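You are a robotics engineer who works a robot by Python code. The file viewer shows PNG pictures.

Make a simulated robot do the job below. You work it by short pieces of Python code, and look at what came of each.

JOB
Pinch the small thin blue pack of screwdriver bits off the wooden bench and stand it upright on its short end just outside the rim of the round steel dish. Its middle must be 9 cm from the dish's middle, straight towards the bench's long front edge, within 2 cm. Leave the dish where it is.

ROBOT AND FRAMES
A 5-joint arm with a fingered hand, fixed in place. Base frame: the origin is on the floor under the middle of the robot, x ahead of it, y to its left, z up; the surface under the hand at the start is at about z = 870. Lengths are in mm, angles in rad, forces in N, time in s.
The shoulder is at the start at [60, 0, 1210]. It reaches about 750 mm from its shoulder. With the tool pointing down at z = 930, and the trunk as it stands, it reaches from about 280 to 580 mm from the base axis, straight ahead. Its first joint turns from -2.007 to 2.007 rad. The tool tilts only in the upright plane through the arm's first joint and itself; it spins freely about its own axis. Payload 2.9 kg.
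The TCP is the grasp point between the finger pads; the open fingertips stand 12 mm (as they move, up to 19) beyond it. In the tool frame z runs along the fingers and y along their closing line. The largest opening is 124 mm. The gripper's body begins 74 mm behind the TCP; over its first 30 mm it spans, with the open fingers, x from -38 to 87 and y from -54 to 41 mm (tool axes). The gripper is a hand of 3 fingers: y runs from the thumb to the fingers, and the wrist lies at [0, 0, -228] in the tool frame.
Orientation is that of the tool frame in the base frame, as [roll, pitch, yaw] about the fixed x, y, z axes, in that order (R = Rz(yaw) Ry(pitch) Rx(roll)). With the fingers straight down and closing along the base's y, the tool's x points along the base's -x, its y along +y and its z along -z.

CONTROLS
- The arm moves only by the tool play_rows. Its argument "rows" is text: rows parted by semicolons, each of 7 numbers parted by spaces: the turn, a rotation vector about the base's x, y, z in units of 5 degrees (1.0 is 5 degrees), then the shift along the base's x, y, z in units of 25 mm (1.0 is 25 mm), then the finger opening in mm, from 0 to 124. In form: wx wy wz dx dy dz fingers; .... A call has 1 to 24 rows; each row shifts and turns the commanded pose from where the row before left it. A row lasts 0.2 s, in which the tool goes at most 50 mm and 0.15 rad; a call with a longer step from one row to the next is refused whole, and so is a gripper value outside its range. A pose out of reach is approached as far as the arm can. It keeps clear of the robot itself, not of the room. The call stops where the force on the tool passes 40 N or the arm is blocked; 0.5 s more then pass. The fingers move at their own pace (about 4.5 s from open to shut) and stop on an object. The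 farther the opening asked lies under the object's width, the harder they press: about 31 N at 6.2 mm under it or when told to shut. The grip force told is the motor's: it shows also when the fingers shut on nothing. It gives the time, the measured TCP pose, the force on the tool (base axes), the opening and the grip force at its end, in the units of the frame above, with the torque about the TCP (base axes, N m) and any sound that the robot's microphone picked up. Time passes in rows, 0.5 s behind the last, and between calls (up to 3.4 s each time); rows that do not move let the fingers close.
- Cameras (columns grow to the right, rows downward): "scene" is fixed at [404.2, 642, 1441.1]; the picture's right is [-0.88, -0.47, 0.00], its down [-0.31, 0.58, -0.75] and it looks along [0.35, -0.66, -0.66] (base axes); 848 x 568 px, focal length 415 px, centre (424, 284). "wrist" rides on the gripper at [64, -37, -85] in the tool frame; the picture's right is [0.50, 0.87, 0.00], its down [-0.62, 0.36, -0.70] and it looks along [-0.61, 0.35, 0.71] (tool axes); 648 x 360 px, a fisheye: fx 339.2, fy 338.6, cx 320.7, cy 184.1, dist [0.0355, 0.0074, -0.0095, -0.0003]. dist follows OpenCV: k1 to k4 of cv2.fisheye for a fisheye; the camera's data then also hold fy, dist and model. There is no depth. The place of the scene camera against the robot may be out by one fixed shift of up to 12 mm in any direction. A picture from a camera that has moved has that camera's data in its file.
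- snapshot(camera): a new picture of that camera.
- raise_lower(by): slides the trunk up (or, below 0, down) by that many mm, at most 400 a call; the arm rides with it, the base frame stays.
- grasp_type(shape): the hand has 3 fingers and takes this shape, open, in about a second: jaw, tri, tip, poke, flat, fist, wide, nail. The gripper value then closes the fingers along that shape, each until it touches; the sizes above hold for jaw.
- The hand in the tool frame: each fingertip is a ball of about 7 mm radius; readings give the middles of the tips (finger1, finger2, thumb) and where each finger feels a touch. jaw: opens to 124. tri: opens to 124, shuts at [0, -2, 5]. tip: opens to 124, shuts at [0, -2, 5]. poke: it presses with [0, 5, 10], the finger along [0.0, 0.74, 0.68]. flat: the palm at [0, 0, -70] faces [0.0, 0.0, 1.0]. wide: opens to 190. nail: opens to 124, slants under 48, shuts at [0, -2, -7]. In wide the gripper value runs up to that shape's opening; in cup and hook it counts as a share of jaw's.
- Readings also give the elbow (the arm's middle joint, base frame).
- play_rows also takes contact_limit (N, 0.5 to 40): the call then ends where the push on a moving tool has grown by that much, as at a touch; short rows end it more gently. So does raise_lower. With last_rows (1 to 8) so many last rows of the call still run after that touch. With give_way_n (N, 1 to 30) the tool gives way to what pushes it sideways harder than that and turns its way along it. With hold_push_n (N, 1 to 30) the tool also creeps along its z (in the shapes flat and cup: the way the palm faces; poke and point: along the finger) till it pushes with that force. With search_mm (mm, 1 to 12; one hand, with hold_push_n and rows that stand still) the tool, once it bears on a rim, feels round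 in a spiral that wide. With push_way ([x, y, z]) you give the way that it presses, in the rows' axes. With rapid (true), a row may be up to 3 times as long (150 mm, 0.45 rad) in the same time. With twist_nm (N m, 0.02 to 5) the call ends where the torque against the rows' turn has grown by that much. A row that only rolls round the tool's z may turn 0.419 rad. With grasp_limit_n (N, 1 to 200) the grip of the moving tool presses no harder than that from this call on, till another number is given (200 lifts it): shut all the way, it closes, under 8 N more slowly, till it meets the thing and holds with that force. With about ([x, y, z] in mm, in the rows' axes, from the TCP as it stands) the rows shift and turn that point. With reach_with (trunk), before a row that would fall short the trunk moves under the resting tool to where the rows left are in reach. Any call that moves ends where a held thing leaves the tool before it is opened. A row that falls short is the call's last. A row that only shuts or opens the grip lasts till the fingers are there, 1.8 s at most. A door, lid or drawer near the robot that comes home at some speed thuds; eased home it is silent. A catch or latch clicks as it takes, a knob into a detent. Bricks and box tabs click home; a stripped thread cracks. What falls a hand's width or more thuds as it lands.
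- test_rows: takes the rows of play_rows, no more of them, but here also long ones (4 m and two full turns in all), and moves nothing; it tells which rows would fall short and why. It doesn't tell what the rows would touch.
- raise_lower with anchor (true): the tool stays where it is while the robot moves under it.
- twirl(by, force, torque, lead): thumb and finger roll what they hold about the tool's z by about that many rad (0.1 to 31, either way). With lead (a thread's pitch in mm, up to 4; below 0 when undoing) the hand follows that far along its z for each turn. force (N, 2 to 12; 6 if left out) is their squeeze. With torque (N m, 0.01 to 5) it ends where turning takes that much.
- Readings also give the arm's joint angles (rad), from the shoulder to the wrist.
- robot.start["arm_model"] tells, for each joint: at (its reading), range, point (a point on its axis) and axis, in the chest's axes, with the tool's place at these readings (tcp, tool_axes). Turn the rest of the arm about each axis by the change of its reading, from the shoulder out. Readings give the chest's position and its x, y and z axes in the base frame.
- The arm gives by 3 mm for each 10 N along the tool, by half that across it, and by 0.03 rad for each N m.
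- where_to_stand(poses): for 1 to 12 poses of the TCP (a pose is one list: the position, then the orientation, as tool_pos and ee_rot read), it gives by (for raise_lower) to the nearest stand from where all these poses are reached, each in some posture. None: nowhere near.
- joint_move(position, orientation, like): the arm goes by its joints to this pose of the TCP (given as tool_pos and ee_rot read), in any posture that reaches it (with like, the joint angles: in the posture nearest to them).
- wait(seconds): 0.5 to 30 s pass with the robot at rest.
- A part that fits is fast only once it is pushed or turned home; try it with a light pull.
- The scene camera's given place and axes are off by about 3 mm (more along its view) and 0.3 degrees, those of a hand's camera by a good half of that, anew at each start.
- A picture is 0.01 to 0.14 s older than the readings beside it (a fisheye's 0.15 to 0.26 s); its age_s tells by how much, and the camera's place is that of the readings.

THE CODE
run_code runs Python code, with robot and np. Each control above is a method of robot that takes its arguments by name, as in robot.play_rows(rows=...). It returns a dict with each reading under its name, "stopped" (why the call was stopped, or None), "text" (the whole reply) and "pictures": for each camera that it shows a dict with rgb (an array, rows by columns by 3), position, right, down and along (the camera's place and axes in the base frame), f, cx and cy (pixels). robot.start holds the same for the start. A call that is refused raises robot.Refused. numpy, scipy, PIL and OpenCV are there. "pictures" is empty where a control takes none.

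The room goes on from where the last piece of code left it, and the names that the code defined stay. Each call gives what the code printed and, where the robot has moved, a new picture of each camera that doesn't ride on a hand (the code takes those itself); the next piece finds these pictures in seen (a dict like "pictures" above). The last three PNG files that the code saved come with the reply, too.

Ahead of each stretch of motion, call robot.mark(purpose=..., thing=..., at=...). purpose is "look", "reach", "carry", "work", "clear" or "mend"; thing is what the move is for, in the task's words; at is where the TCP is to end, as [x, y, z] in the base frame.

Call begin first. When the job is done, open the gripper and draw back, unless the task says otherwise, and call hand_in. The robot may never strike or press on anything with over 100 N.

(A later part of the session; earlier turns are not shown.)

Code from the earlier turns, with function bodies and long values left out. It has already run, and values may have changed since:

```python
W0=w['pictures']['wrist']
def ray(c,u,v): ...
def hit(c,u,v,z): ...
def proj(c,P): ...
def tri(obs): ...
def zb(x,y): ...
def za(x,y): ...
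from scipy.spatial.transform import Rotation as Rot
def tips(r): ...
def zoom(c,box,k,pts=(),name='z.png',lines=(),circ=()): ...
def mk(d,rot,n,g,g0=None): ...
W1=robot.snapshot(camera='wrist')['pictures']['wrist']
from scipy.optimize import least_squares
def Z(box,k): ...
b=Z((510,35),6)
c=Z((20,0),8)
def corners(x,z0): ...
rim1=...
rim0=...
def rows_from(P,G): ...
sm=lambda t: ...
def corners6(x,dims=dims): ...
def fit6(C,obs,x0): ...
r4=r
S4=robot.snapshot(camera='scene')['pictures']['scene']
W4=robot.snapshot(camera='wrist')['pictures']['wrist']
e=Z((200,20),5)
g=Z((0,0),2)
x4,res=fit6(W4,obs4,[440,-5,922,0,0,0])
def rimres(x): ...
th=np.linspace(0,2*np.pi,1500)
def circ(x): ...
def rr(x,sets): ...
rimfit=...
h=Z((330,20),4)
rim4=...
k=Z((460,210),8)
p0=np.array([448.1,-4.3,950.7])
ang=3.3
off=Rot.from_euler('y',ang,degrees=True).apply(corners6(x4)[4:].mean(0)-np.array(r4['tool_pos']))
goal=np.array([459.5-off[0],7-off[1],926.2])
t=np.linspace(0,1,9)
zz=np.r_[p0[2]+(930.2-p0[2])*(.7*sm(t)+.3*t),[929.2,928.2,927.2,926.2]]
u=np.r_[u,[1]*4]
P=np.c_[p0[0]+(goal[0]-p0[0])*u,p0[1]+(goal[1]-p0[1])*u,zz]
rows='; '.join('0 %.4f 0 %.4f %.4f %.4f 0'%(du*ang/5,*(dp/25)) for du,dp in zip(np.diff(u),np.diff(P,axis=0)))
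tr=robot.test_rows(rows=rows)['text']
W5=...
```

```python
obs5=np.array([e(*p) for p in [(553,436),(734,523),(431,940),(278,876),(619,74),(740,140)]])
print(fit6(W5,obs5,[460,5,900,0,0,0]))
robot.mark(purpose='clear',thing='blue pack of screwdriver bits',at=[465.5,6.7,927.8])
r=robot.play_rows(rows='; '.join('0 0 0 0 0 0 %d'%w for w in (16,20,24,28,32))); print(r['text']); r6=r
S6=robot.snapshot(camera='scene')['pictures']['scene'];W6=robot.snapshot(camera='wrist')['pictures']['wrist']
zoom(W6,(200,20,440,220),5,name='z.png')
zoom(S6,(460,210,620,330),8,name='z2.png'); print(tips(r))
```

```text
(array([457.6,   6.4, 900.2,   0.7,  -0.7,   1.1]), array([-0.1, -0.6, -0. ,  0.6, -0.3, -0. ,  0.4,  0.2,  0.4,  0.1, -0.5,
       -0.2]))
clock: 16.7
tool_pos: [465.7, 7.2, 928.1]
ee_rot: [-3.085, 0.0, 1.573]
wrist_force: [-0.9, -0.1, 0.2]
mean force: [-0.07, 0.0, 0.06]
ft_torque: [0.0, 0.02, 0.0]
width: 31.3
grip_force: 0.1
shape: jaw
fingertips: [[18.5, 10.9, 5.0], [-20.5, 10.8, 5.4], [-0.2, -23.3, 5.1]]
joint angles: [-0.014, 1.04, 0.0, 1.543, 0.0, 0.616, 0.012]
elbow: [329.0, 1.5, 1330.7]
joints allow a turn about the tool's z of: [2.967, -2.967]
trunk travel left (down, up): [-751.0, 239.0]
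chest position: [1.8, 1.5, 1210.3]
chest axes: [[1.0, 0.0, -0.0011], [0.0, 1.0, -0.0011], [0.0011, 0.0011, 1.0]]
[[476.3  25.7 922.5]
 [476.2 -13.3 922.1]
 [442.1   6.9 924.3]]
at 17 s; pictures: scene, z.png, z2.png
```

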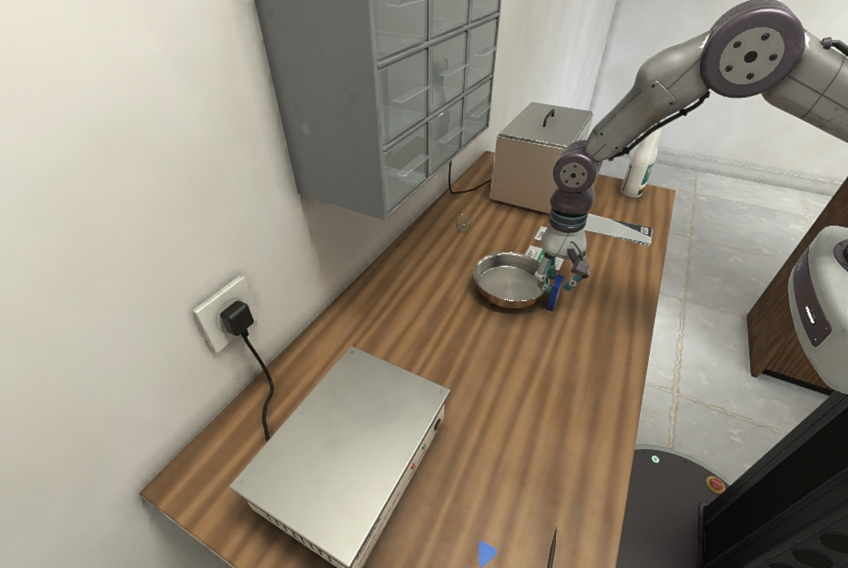

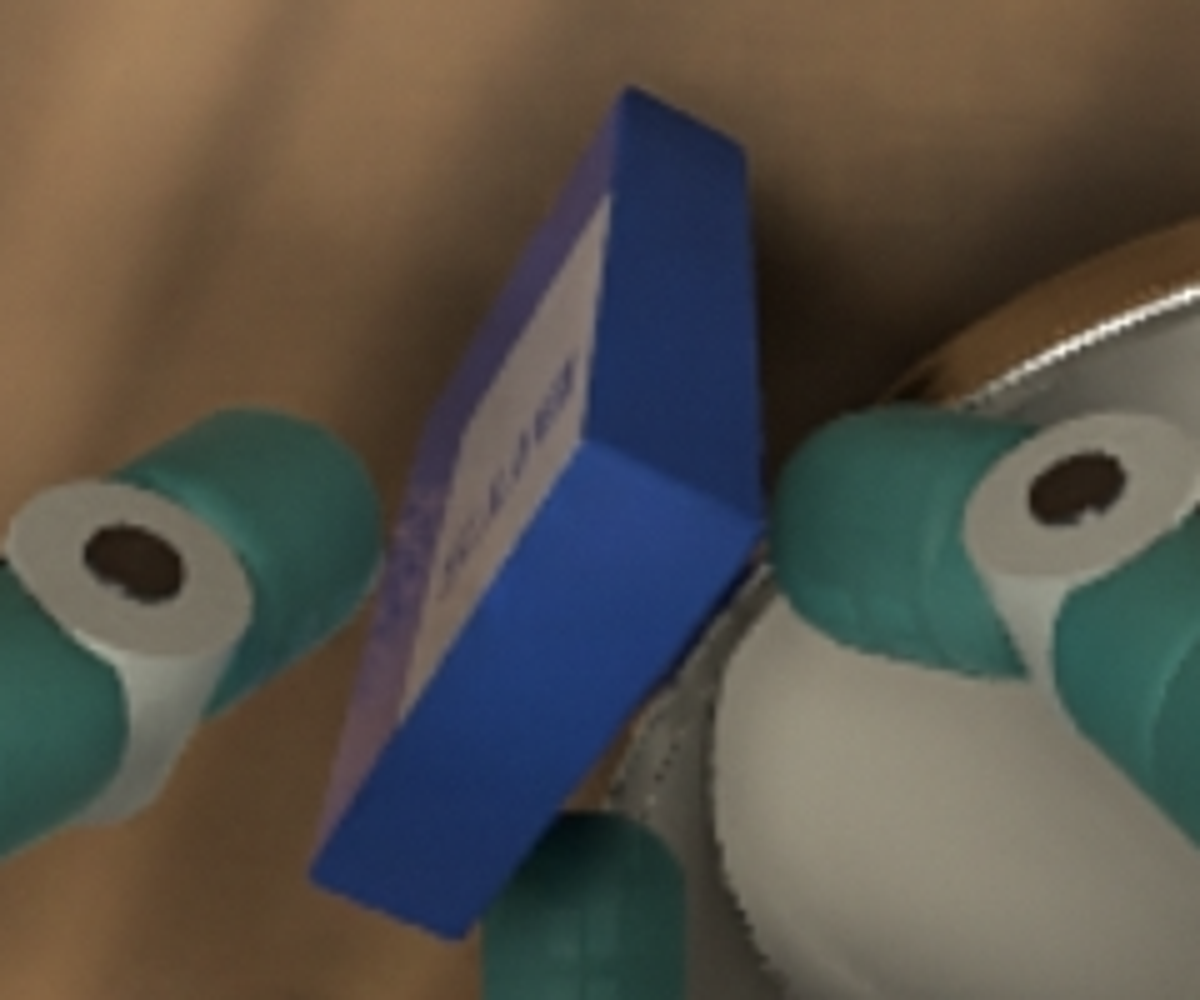

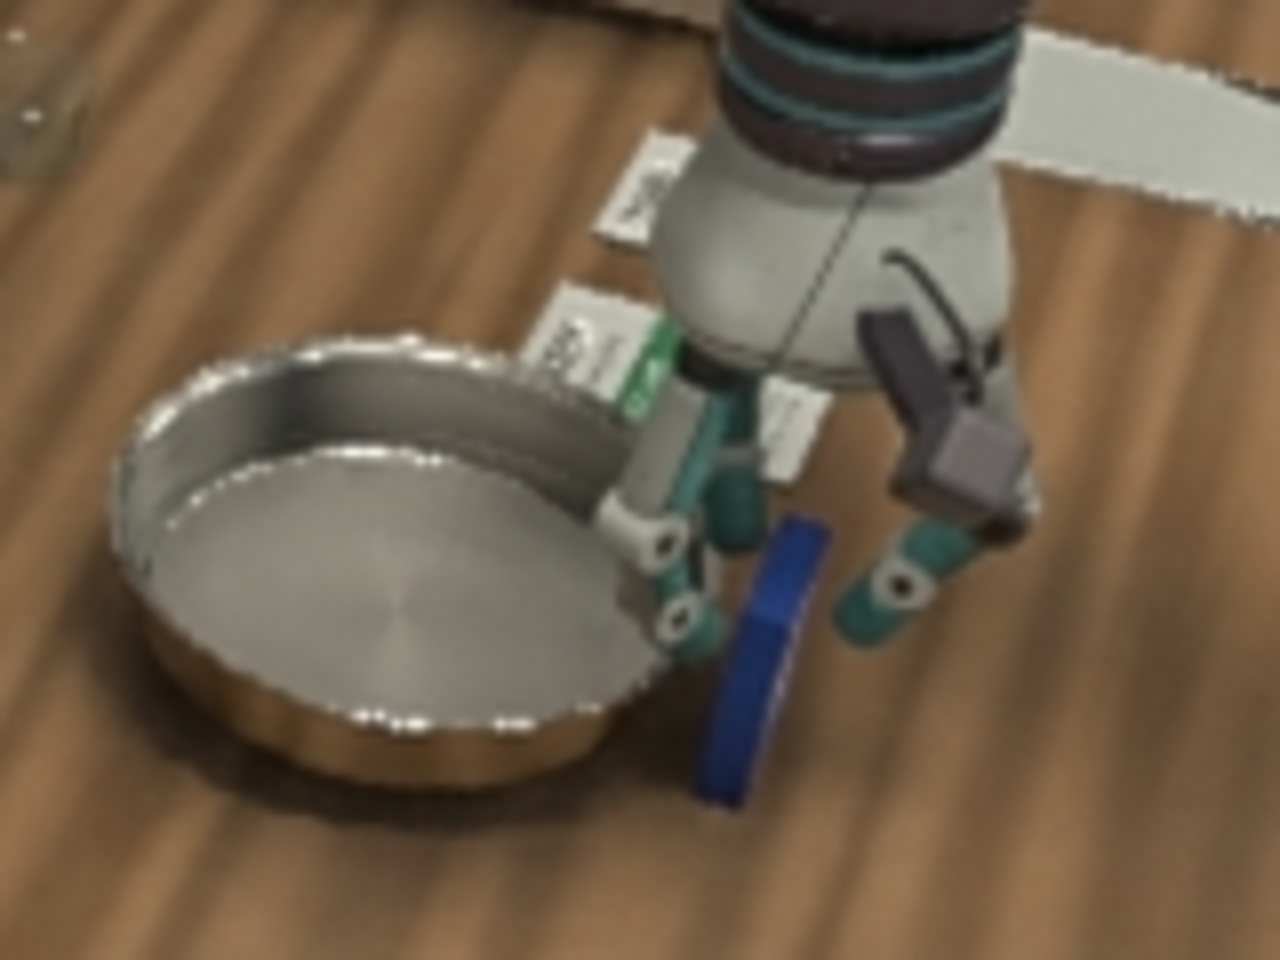

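```python
p0=np.array([465.6,7,928.]); goal=np.array([440,30,1060.])
t=np.linspace(0,1,11); u=sm((t-.35)/.65)
P=np.c_[p0[0]+(goal[0]-p0[0])*u,p0[1]+(goal[1]-p0[1])*u,p0[2]+(goal[2]-p0[2])*sm(t)]
G=[32,32,38,44,50,56,62,68,74,80]
rows='; '.join('0 %.4f 0 %.4f %.4f %.4f %d'%(-du*ang/5,*(dp/25),g_) for du,dp,g_ in zip(np.diff(u),np.diff(P,axis=0),G))
robot.mark(purpose='clear',thing='blue pack of screwdriver bits',at=goal.tolist())
r=robot.play_rows(rows=rows); print(r['text'])
S7=robot.snapshot(camera='scene')['pictures']['scene'];W7=robot.snapshot(camera='wrist')['pictures']['wrist']
obs6=np.array([e(*p) for p in [(583,440),(766,522),(463,943),(308,880),(626,85),(746,149)]])
x6,_=fit6(W6,obs6,[460,5,900,0,0,0]);print(x6, 'from dish',x6[:2]-[553,7])
zoom(W7,(0,0,648,360),2,proj(W7,corners6(x6)[:4]),name='z.png',lines=[proj(W7,circ([552.3,8.8,912.9,76.8]))])
zoom(S7,(460,210,620,330),8,name='z2.png')
```

```text
clock: 19.1
tool_pos: [439.3, 28.7, 1060.0]
ee_rot: [-3.136, 0.001, 1.572]
wrist_force: [-0.7, 0.0, -0.9]
ft_torque: [0.01, -0.04, 0.02]
width: 79.4
grip_force: 0.1
shape: jaw
fingertips: [[39.9, 22.9, 4.3], [-39.6, 22.5, 6.4], [0.3, -45.9, 5.2]]
joint angles: [-0.075, 0.63, 0.0, 1.744, 0.0, 0.771, 0.073]
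elbow: [261.2, 15.4, 1428.7]
joints allow a turn about the tool's z of: [2.793, -2.967]
trunk travel left (down, up): [-751.0, 239.0]
chest position: [1.4, 1.6, 1210.3]
chest axes: [[1.0, 0.0, -0.0007], [0.0, 1.0, -0.0013], [0.0007, 0.0013, 1.0]]
[459.6   6.5 899.4  -0.2  -0.1   1.6] from dish [-93.4  -0.5]
at 19 s; pictures: scene, z.png, z2.png
```

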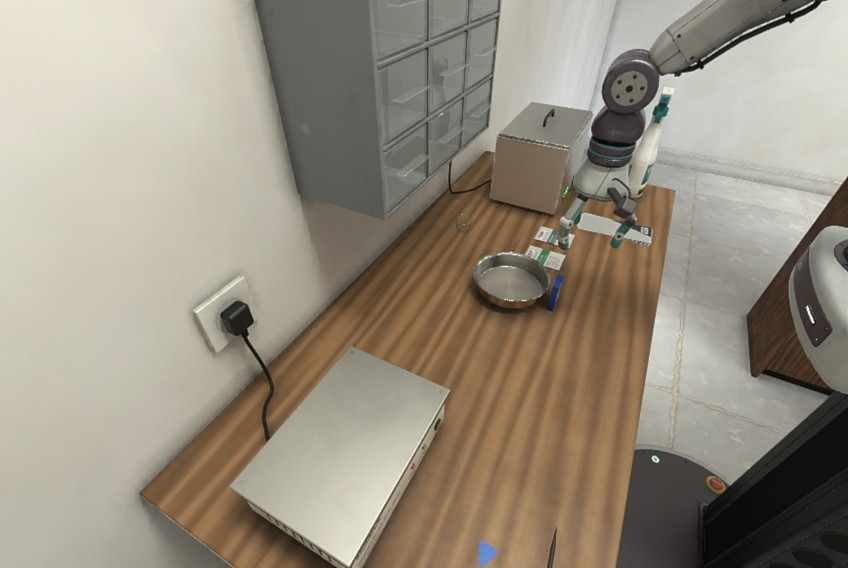

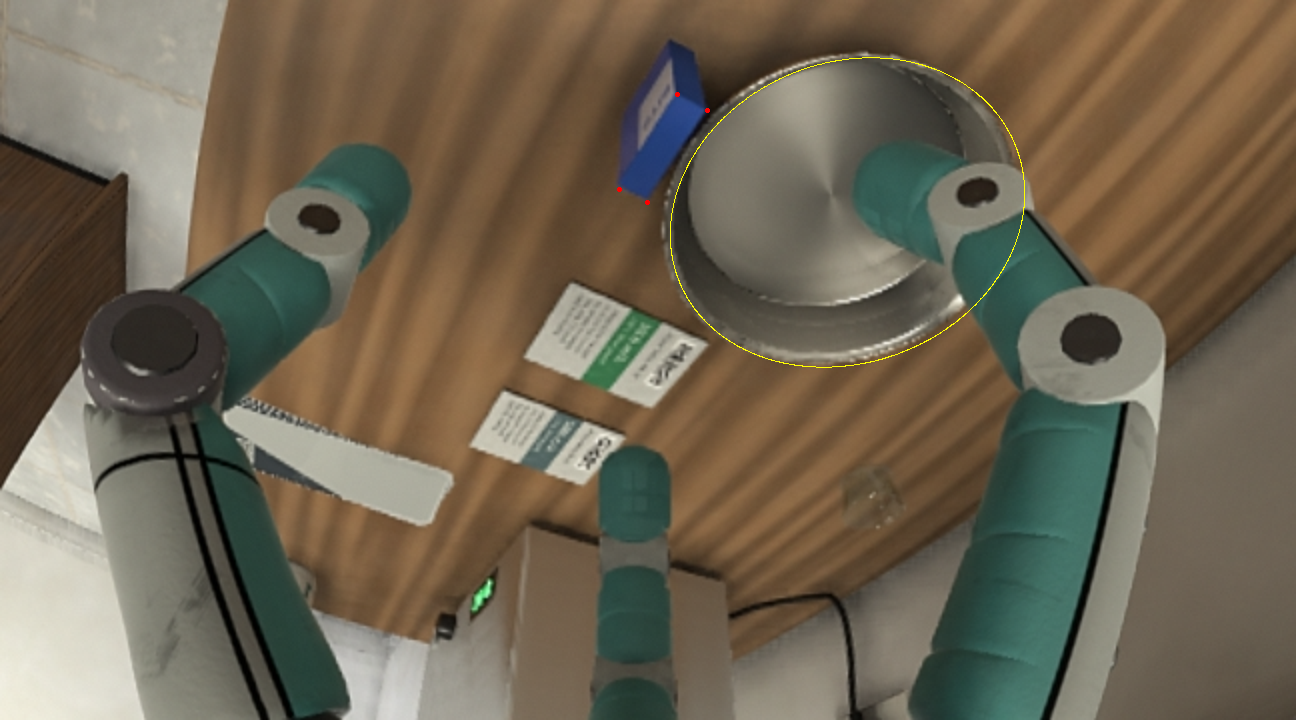

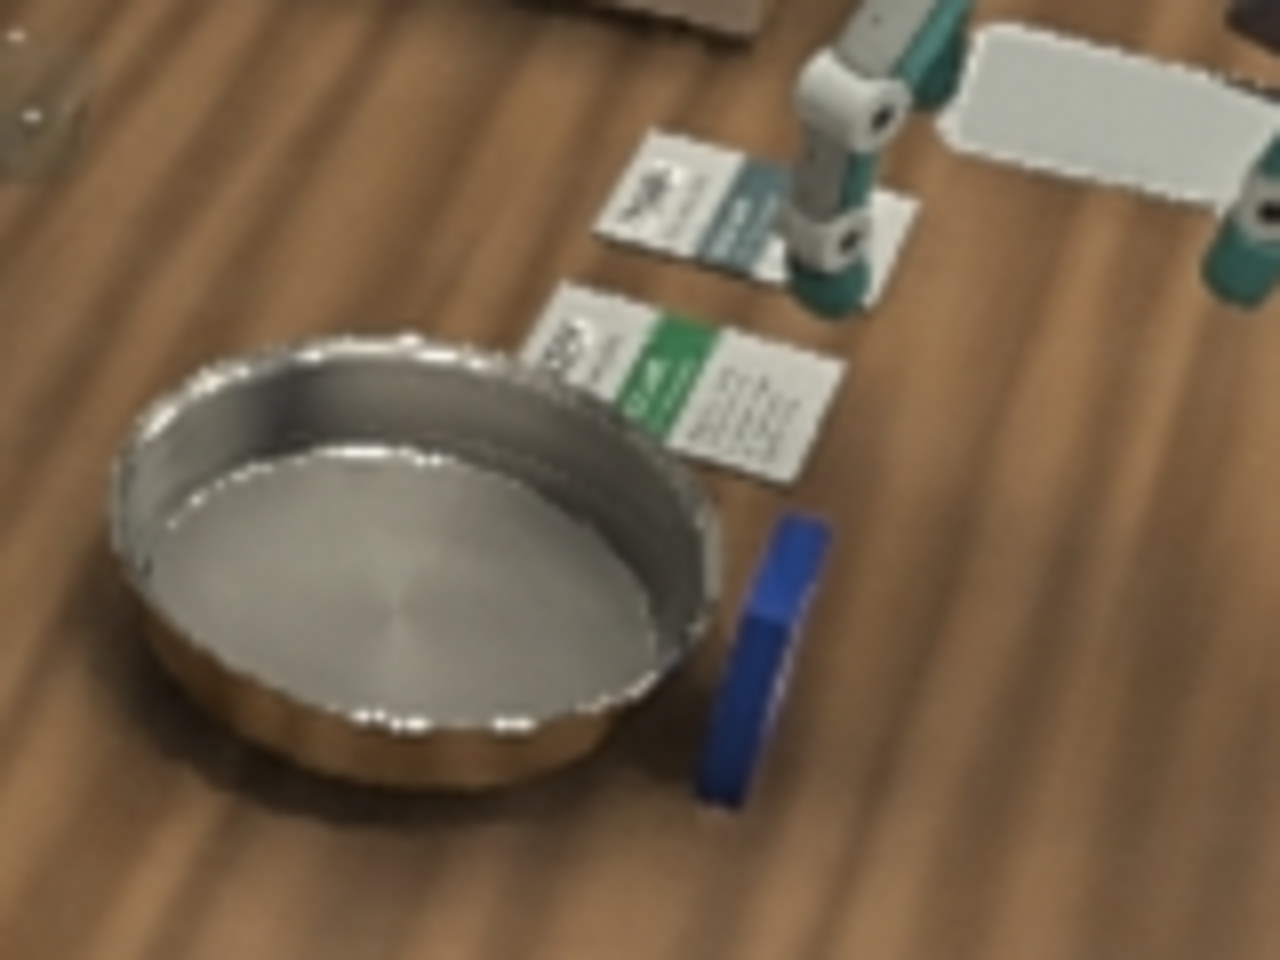

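```python
pk=np.mean([hit(W7,*g(*p),931.5) for p in [(677,93),(707,109),(646,199),(619,187)]],0)
D,er=tri([(W7,*g(832,195)),(W4,*g(958,283)),(W1,*b(543,503))]);print(pk,D,er,(pk-D)[:2])
for z in (872,877): print((pk-hit(W7,*g(832,195),z))[:2])
```

```text
[458.8   7.4 931.5] [550.9   7.5 882.4] [np.float64(1.9390862482801625), np.float64(1.7916100204123884), np.float64(1.9570136053653682)] [-92.1  -0.1]
[-95.7   2.5]
[-93.    0.8]
at 19 s; pictures: none, as the robot has not moved
```

Request:
hand_in()

```text
Handed in.
```

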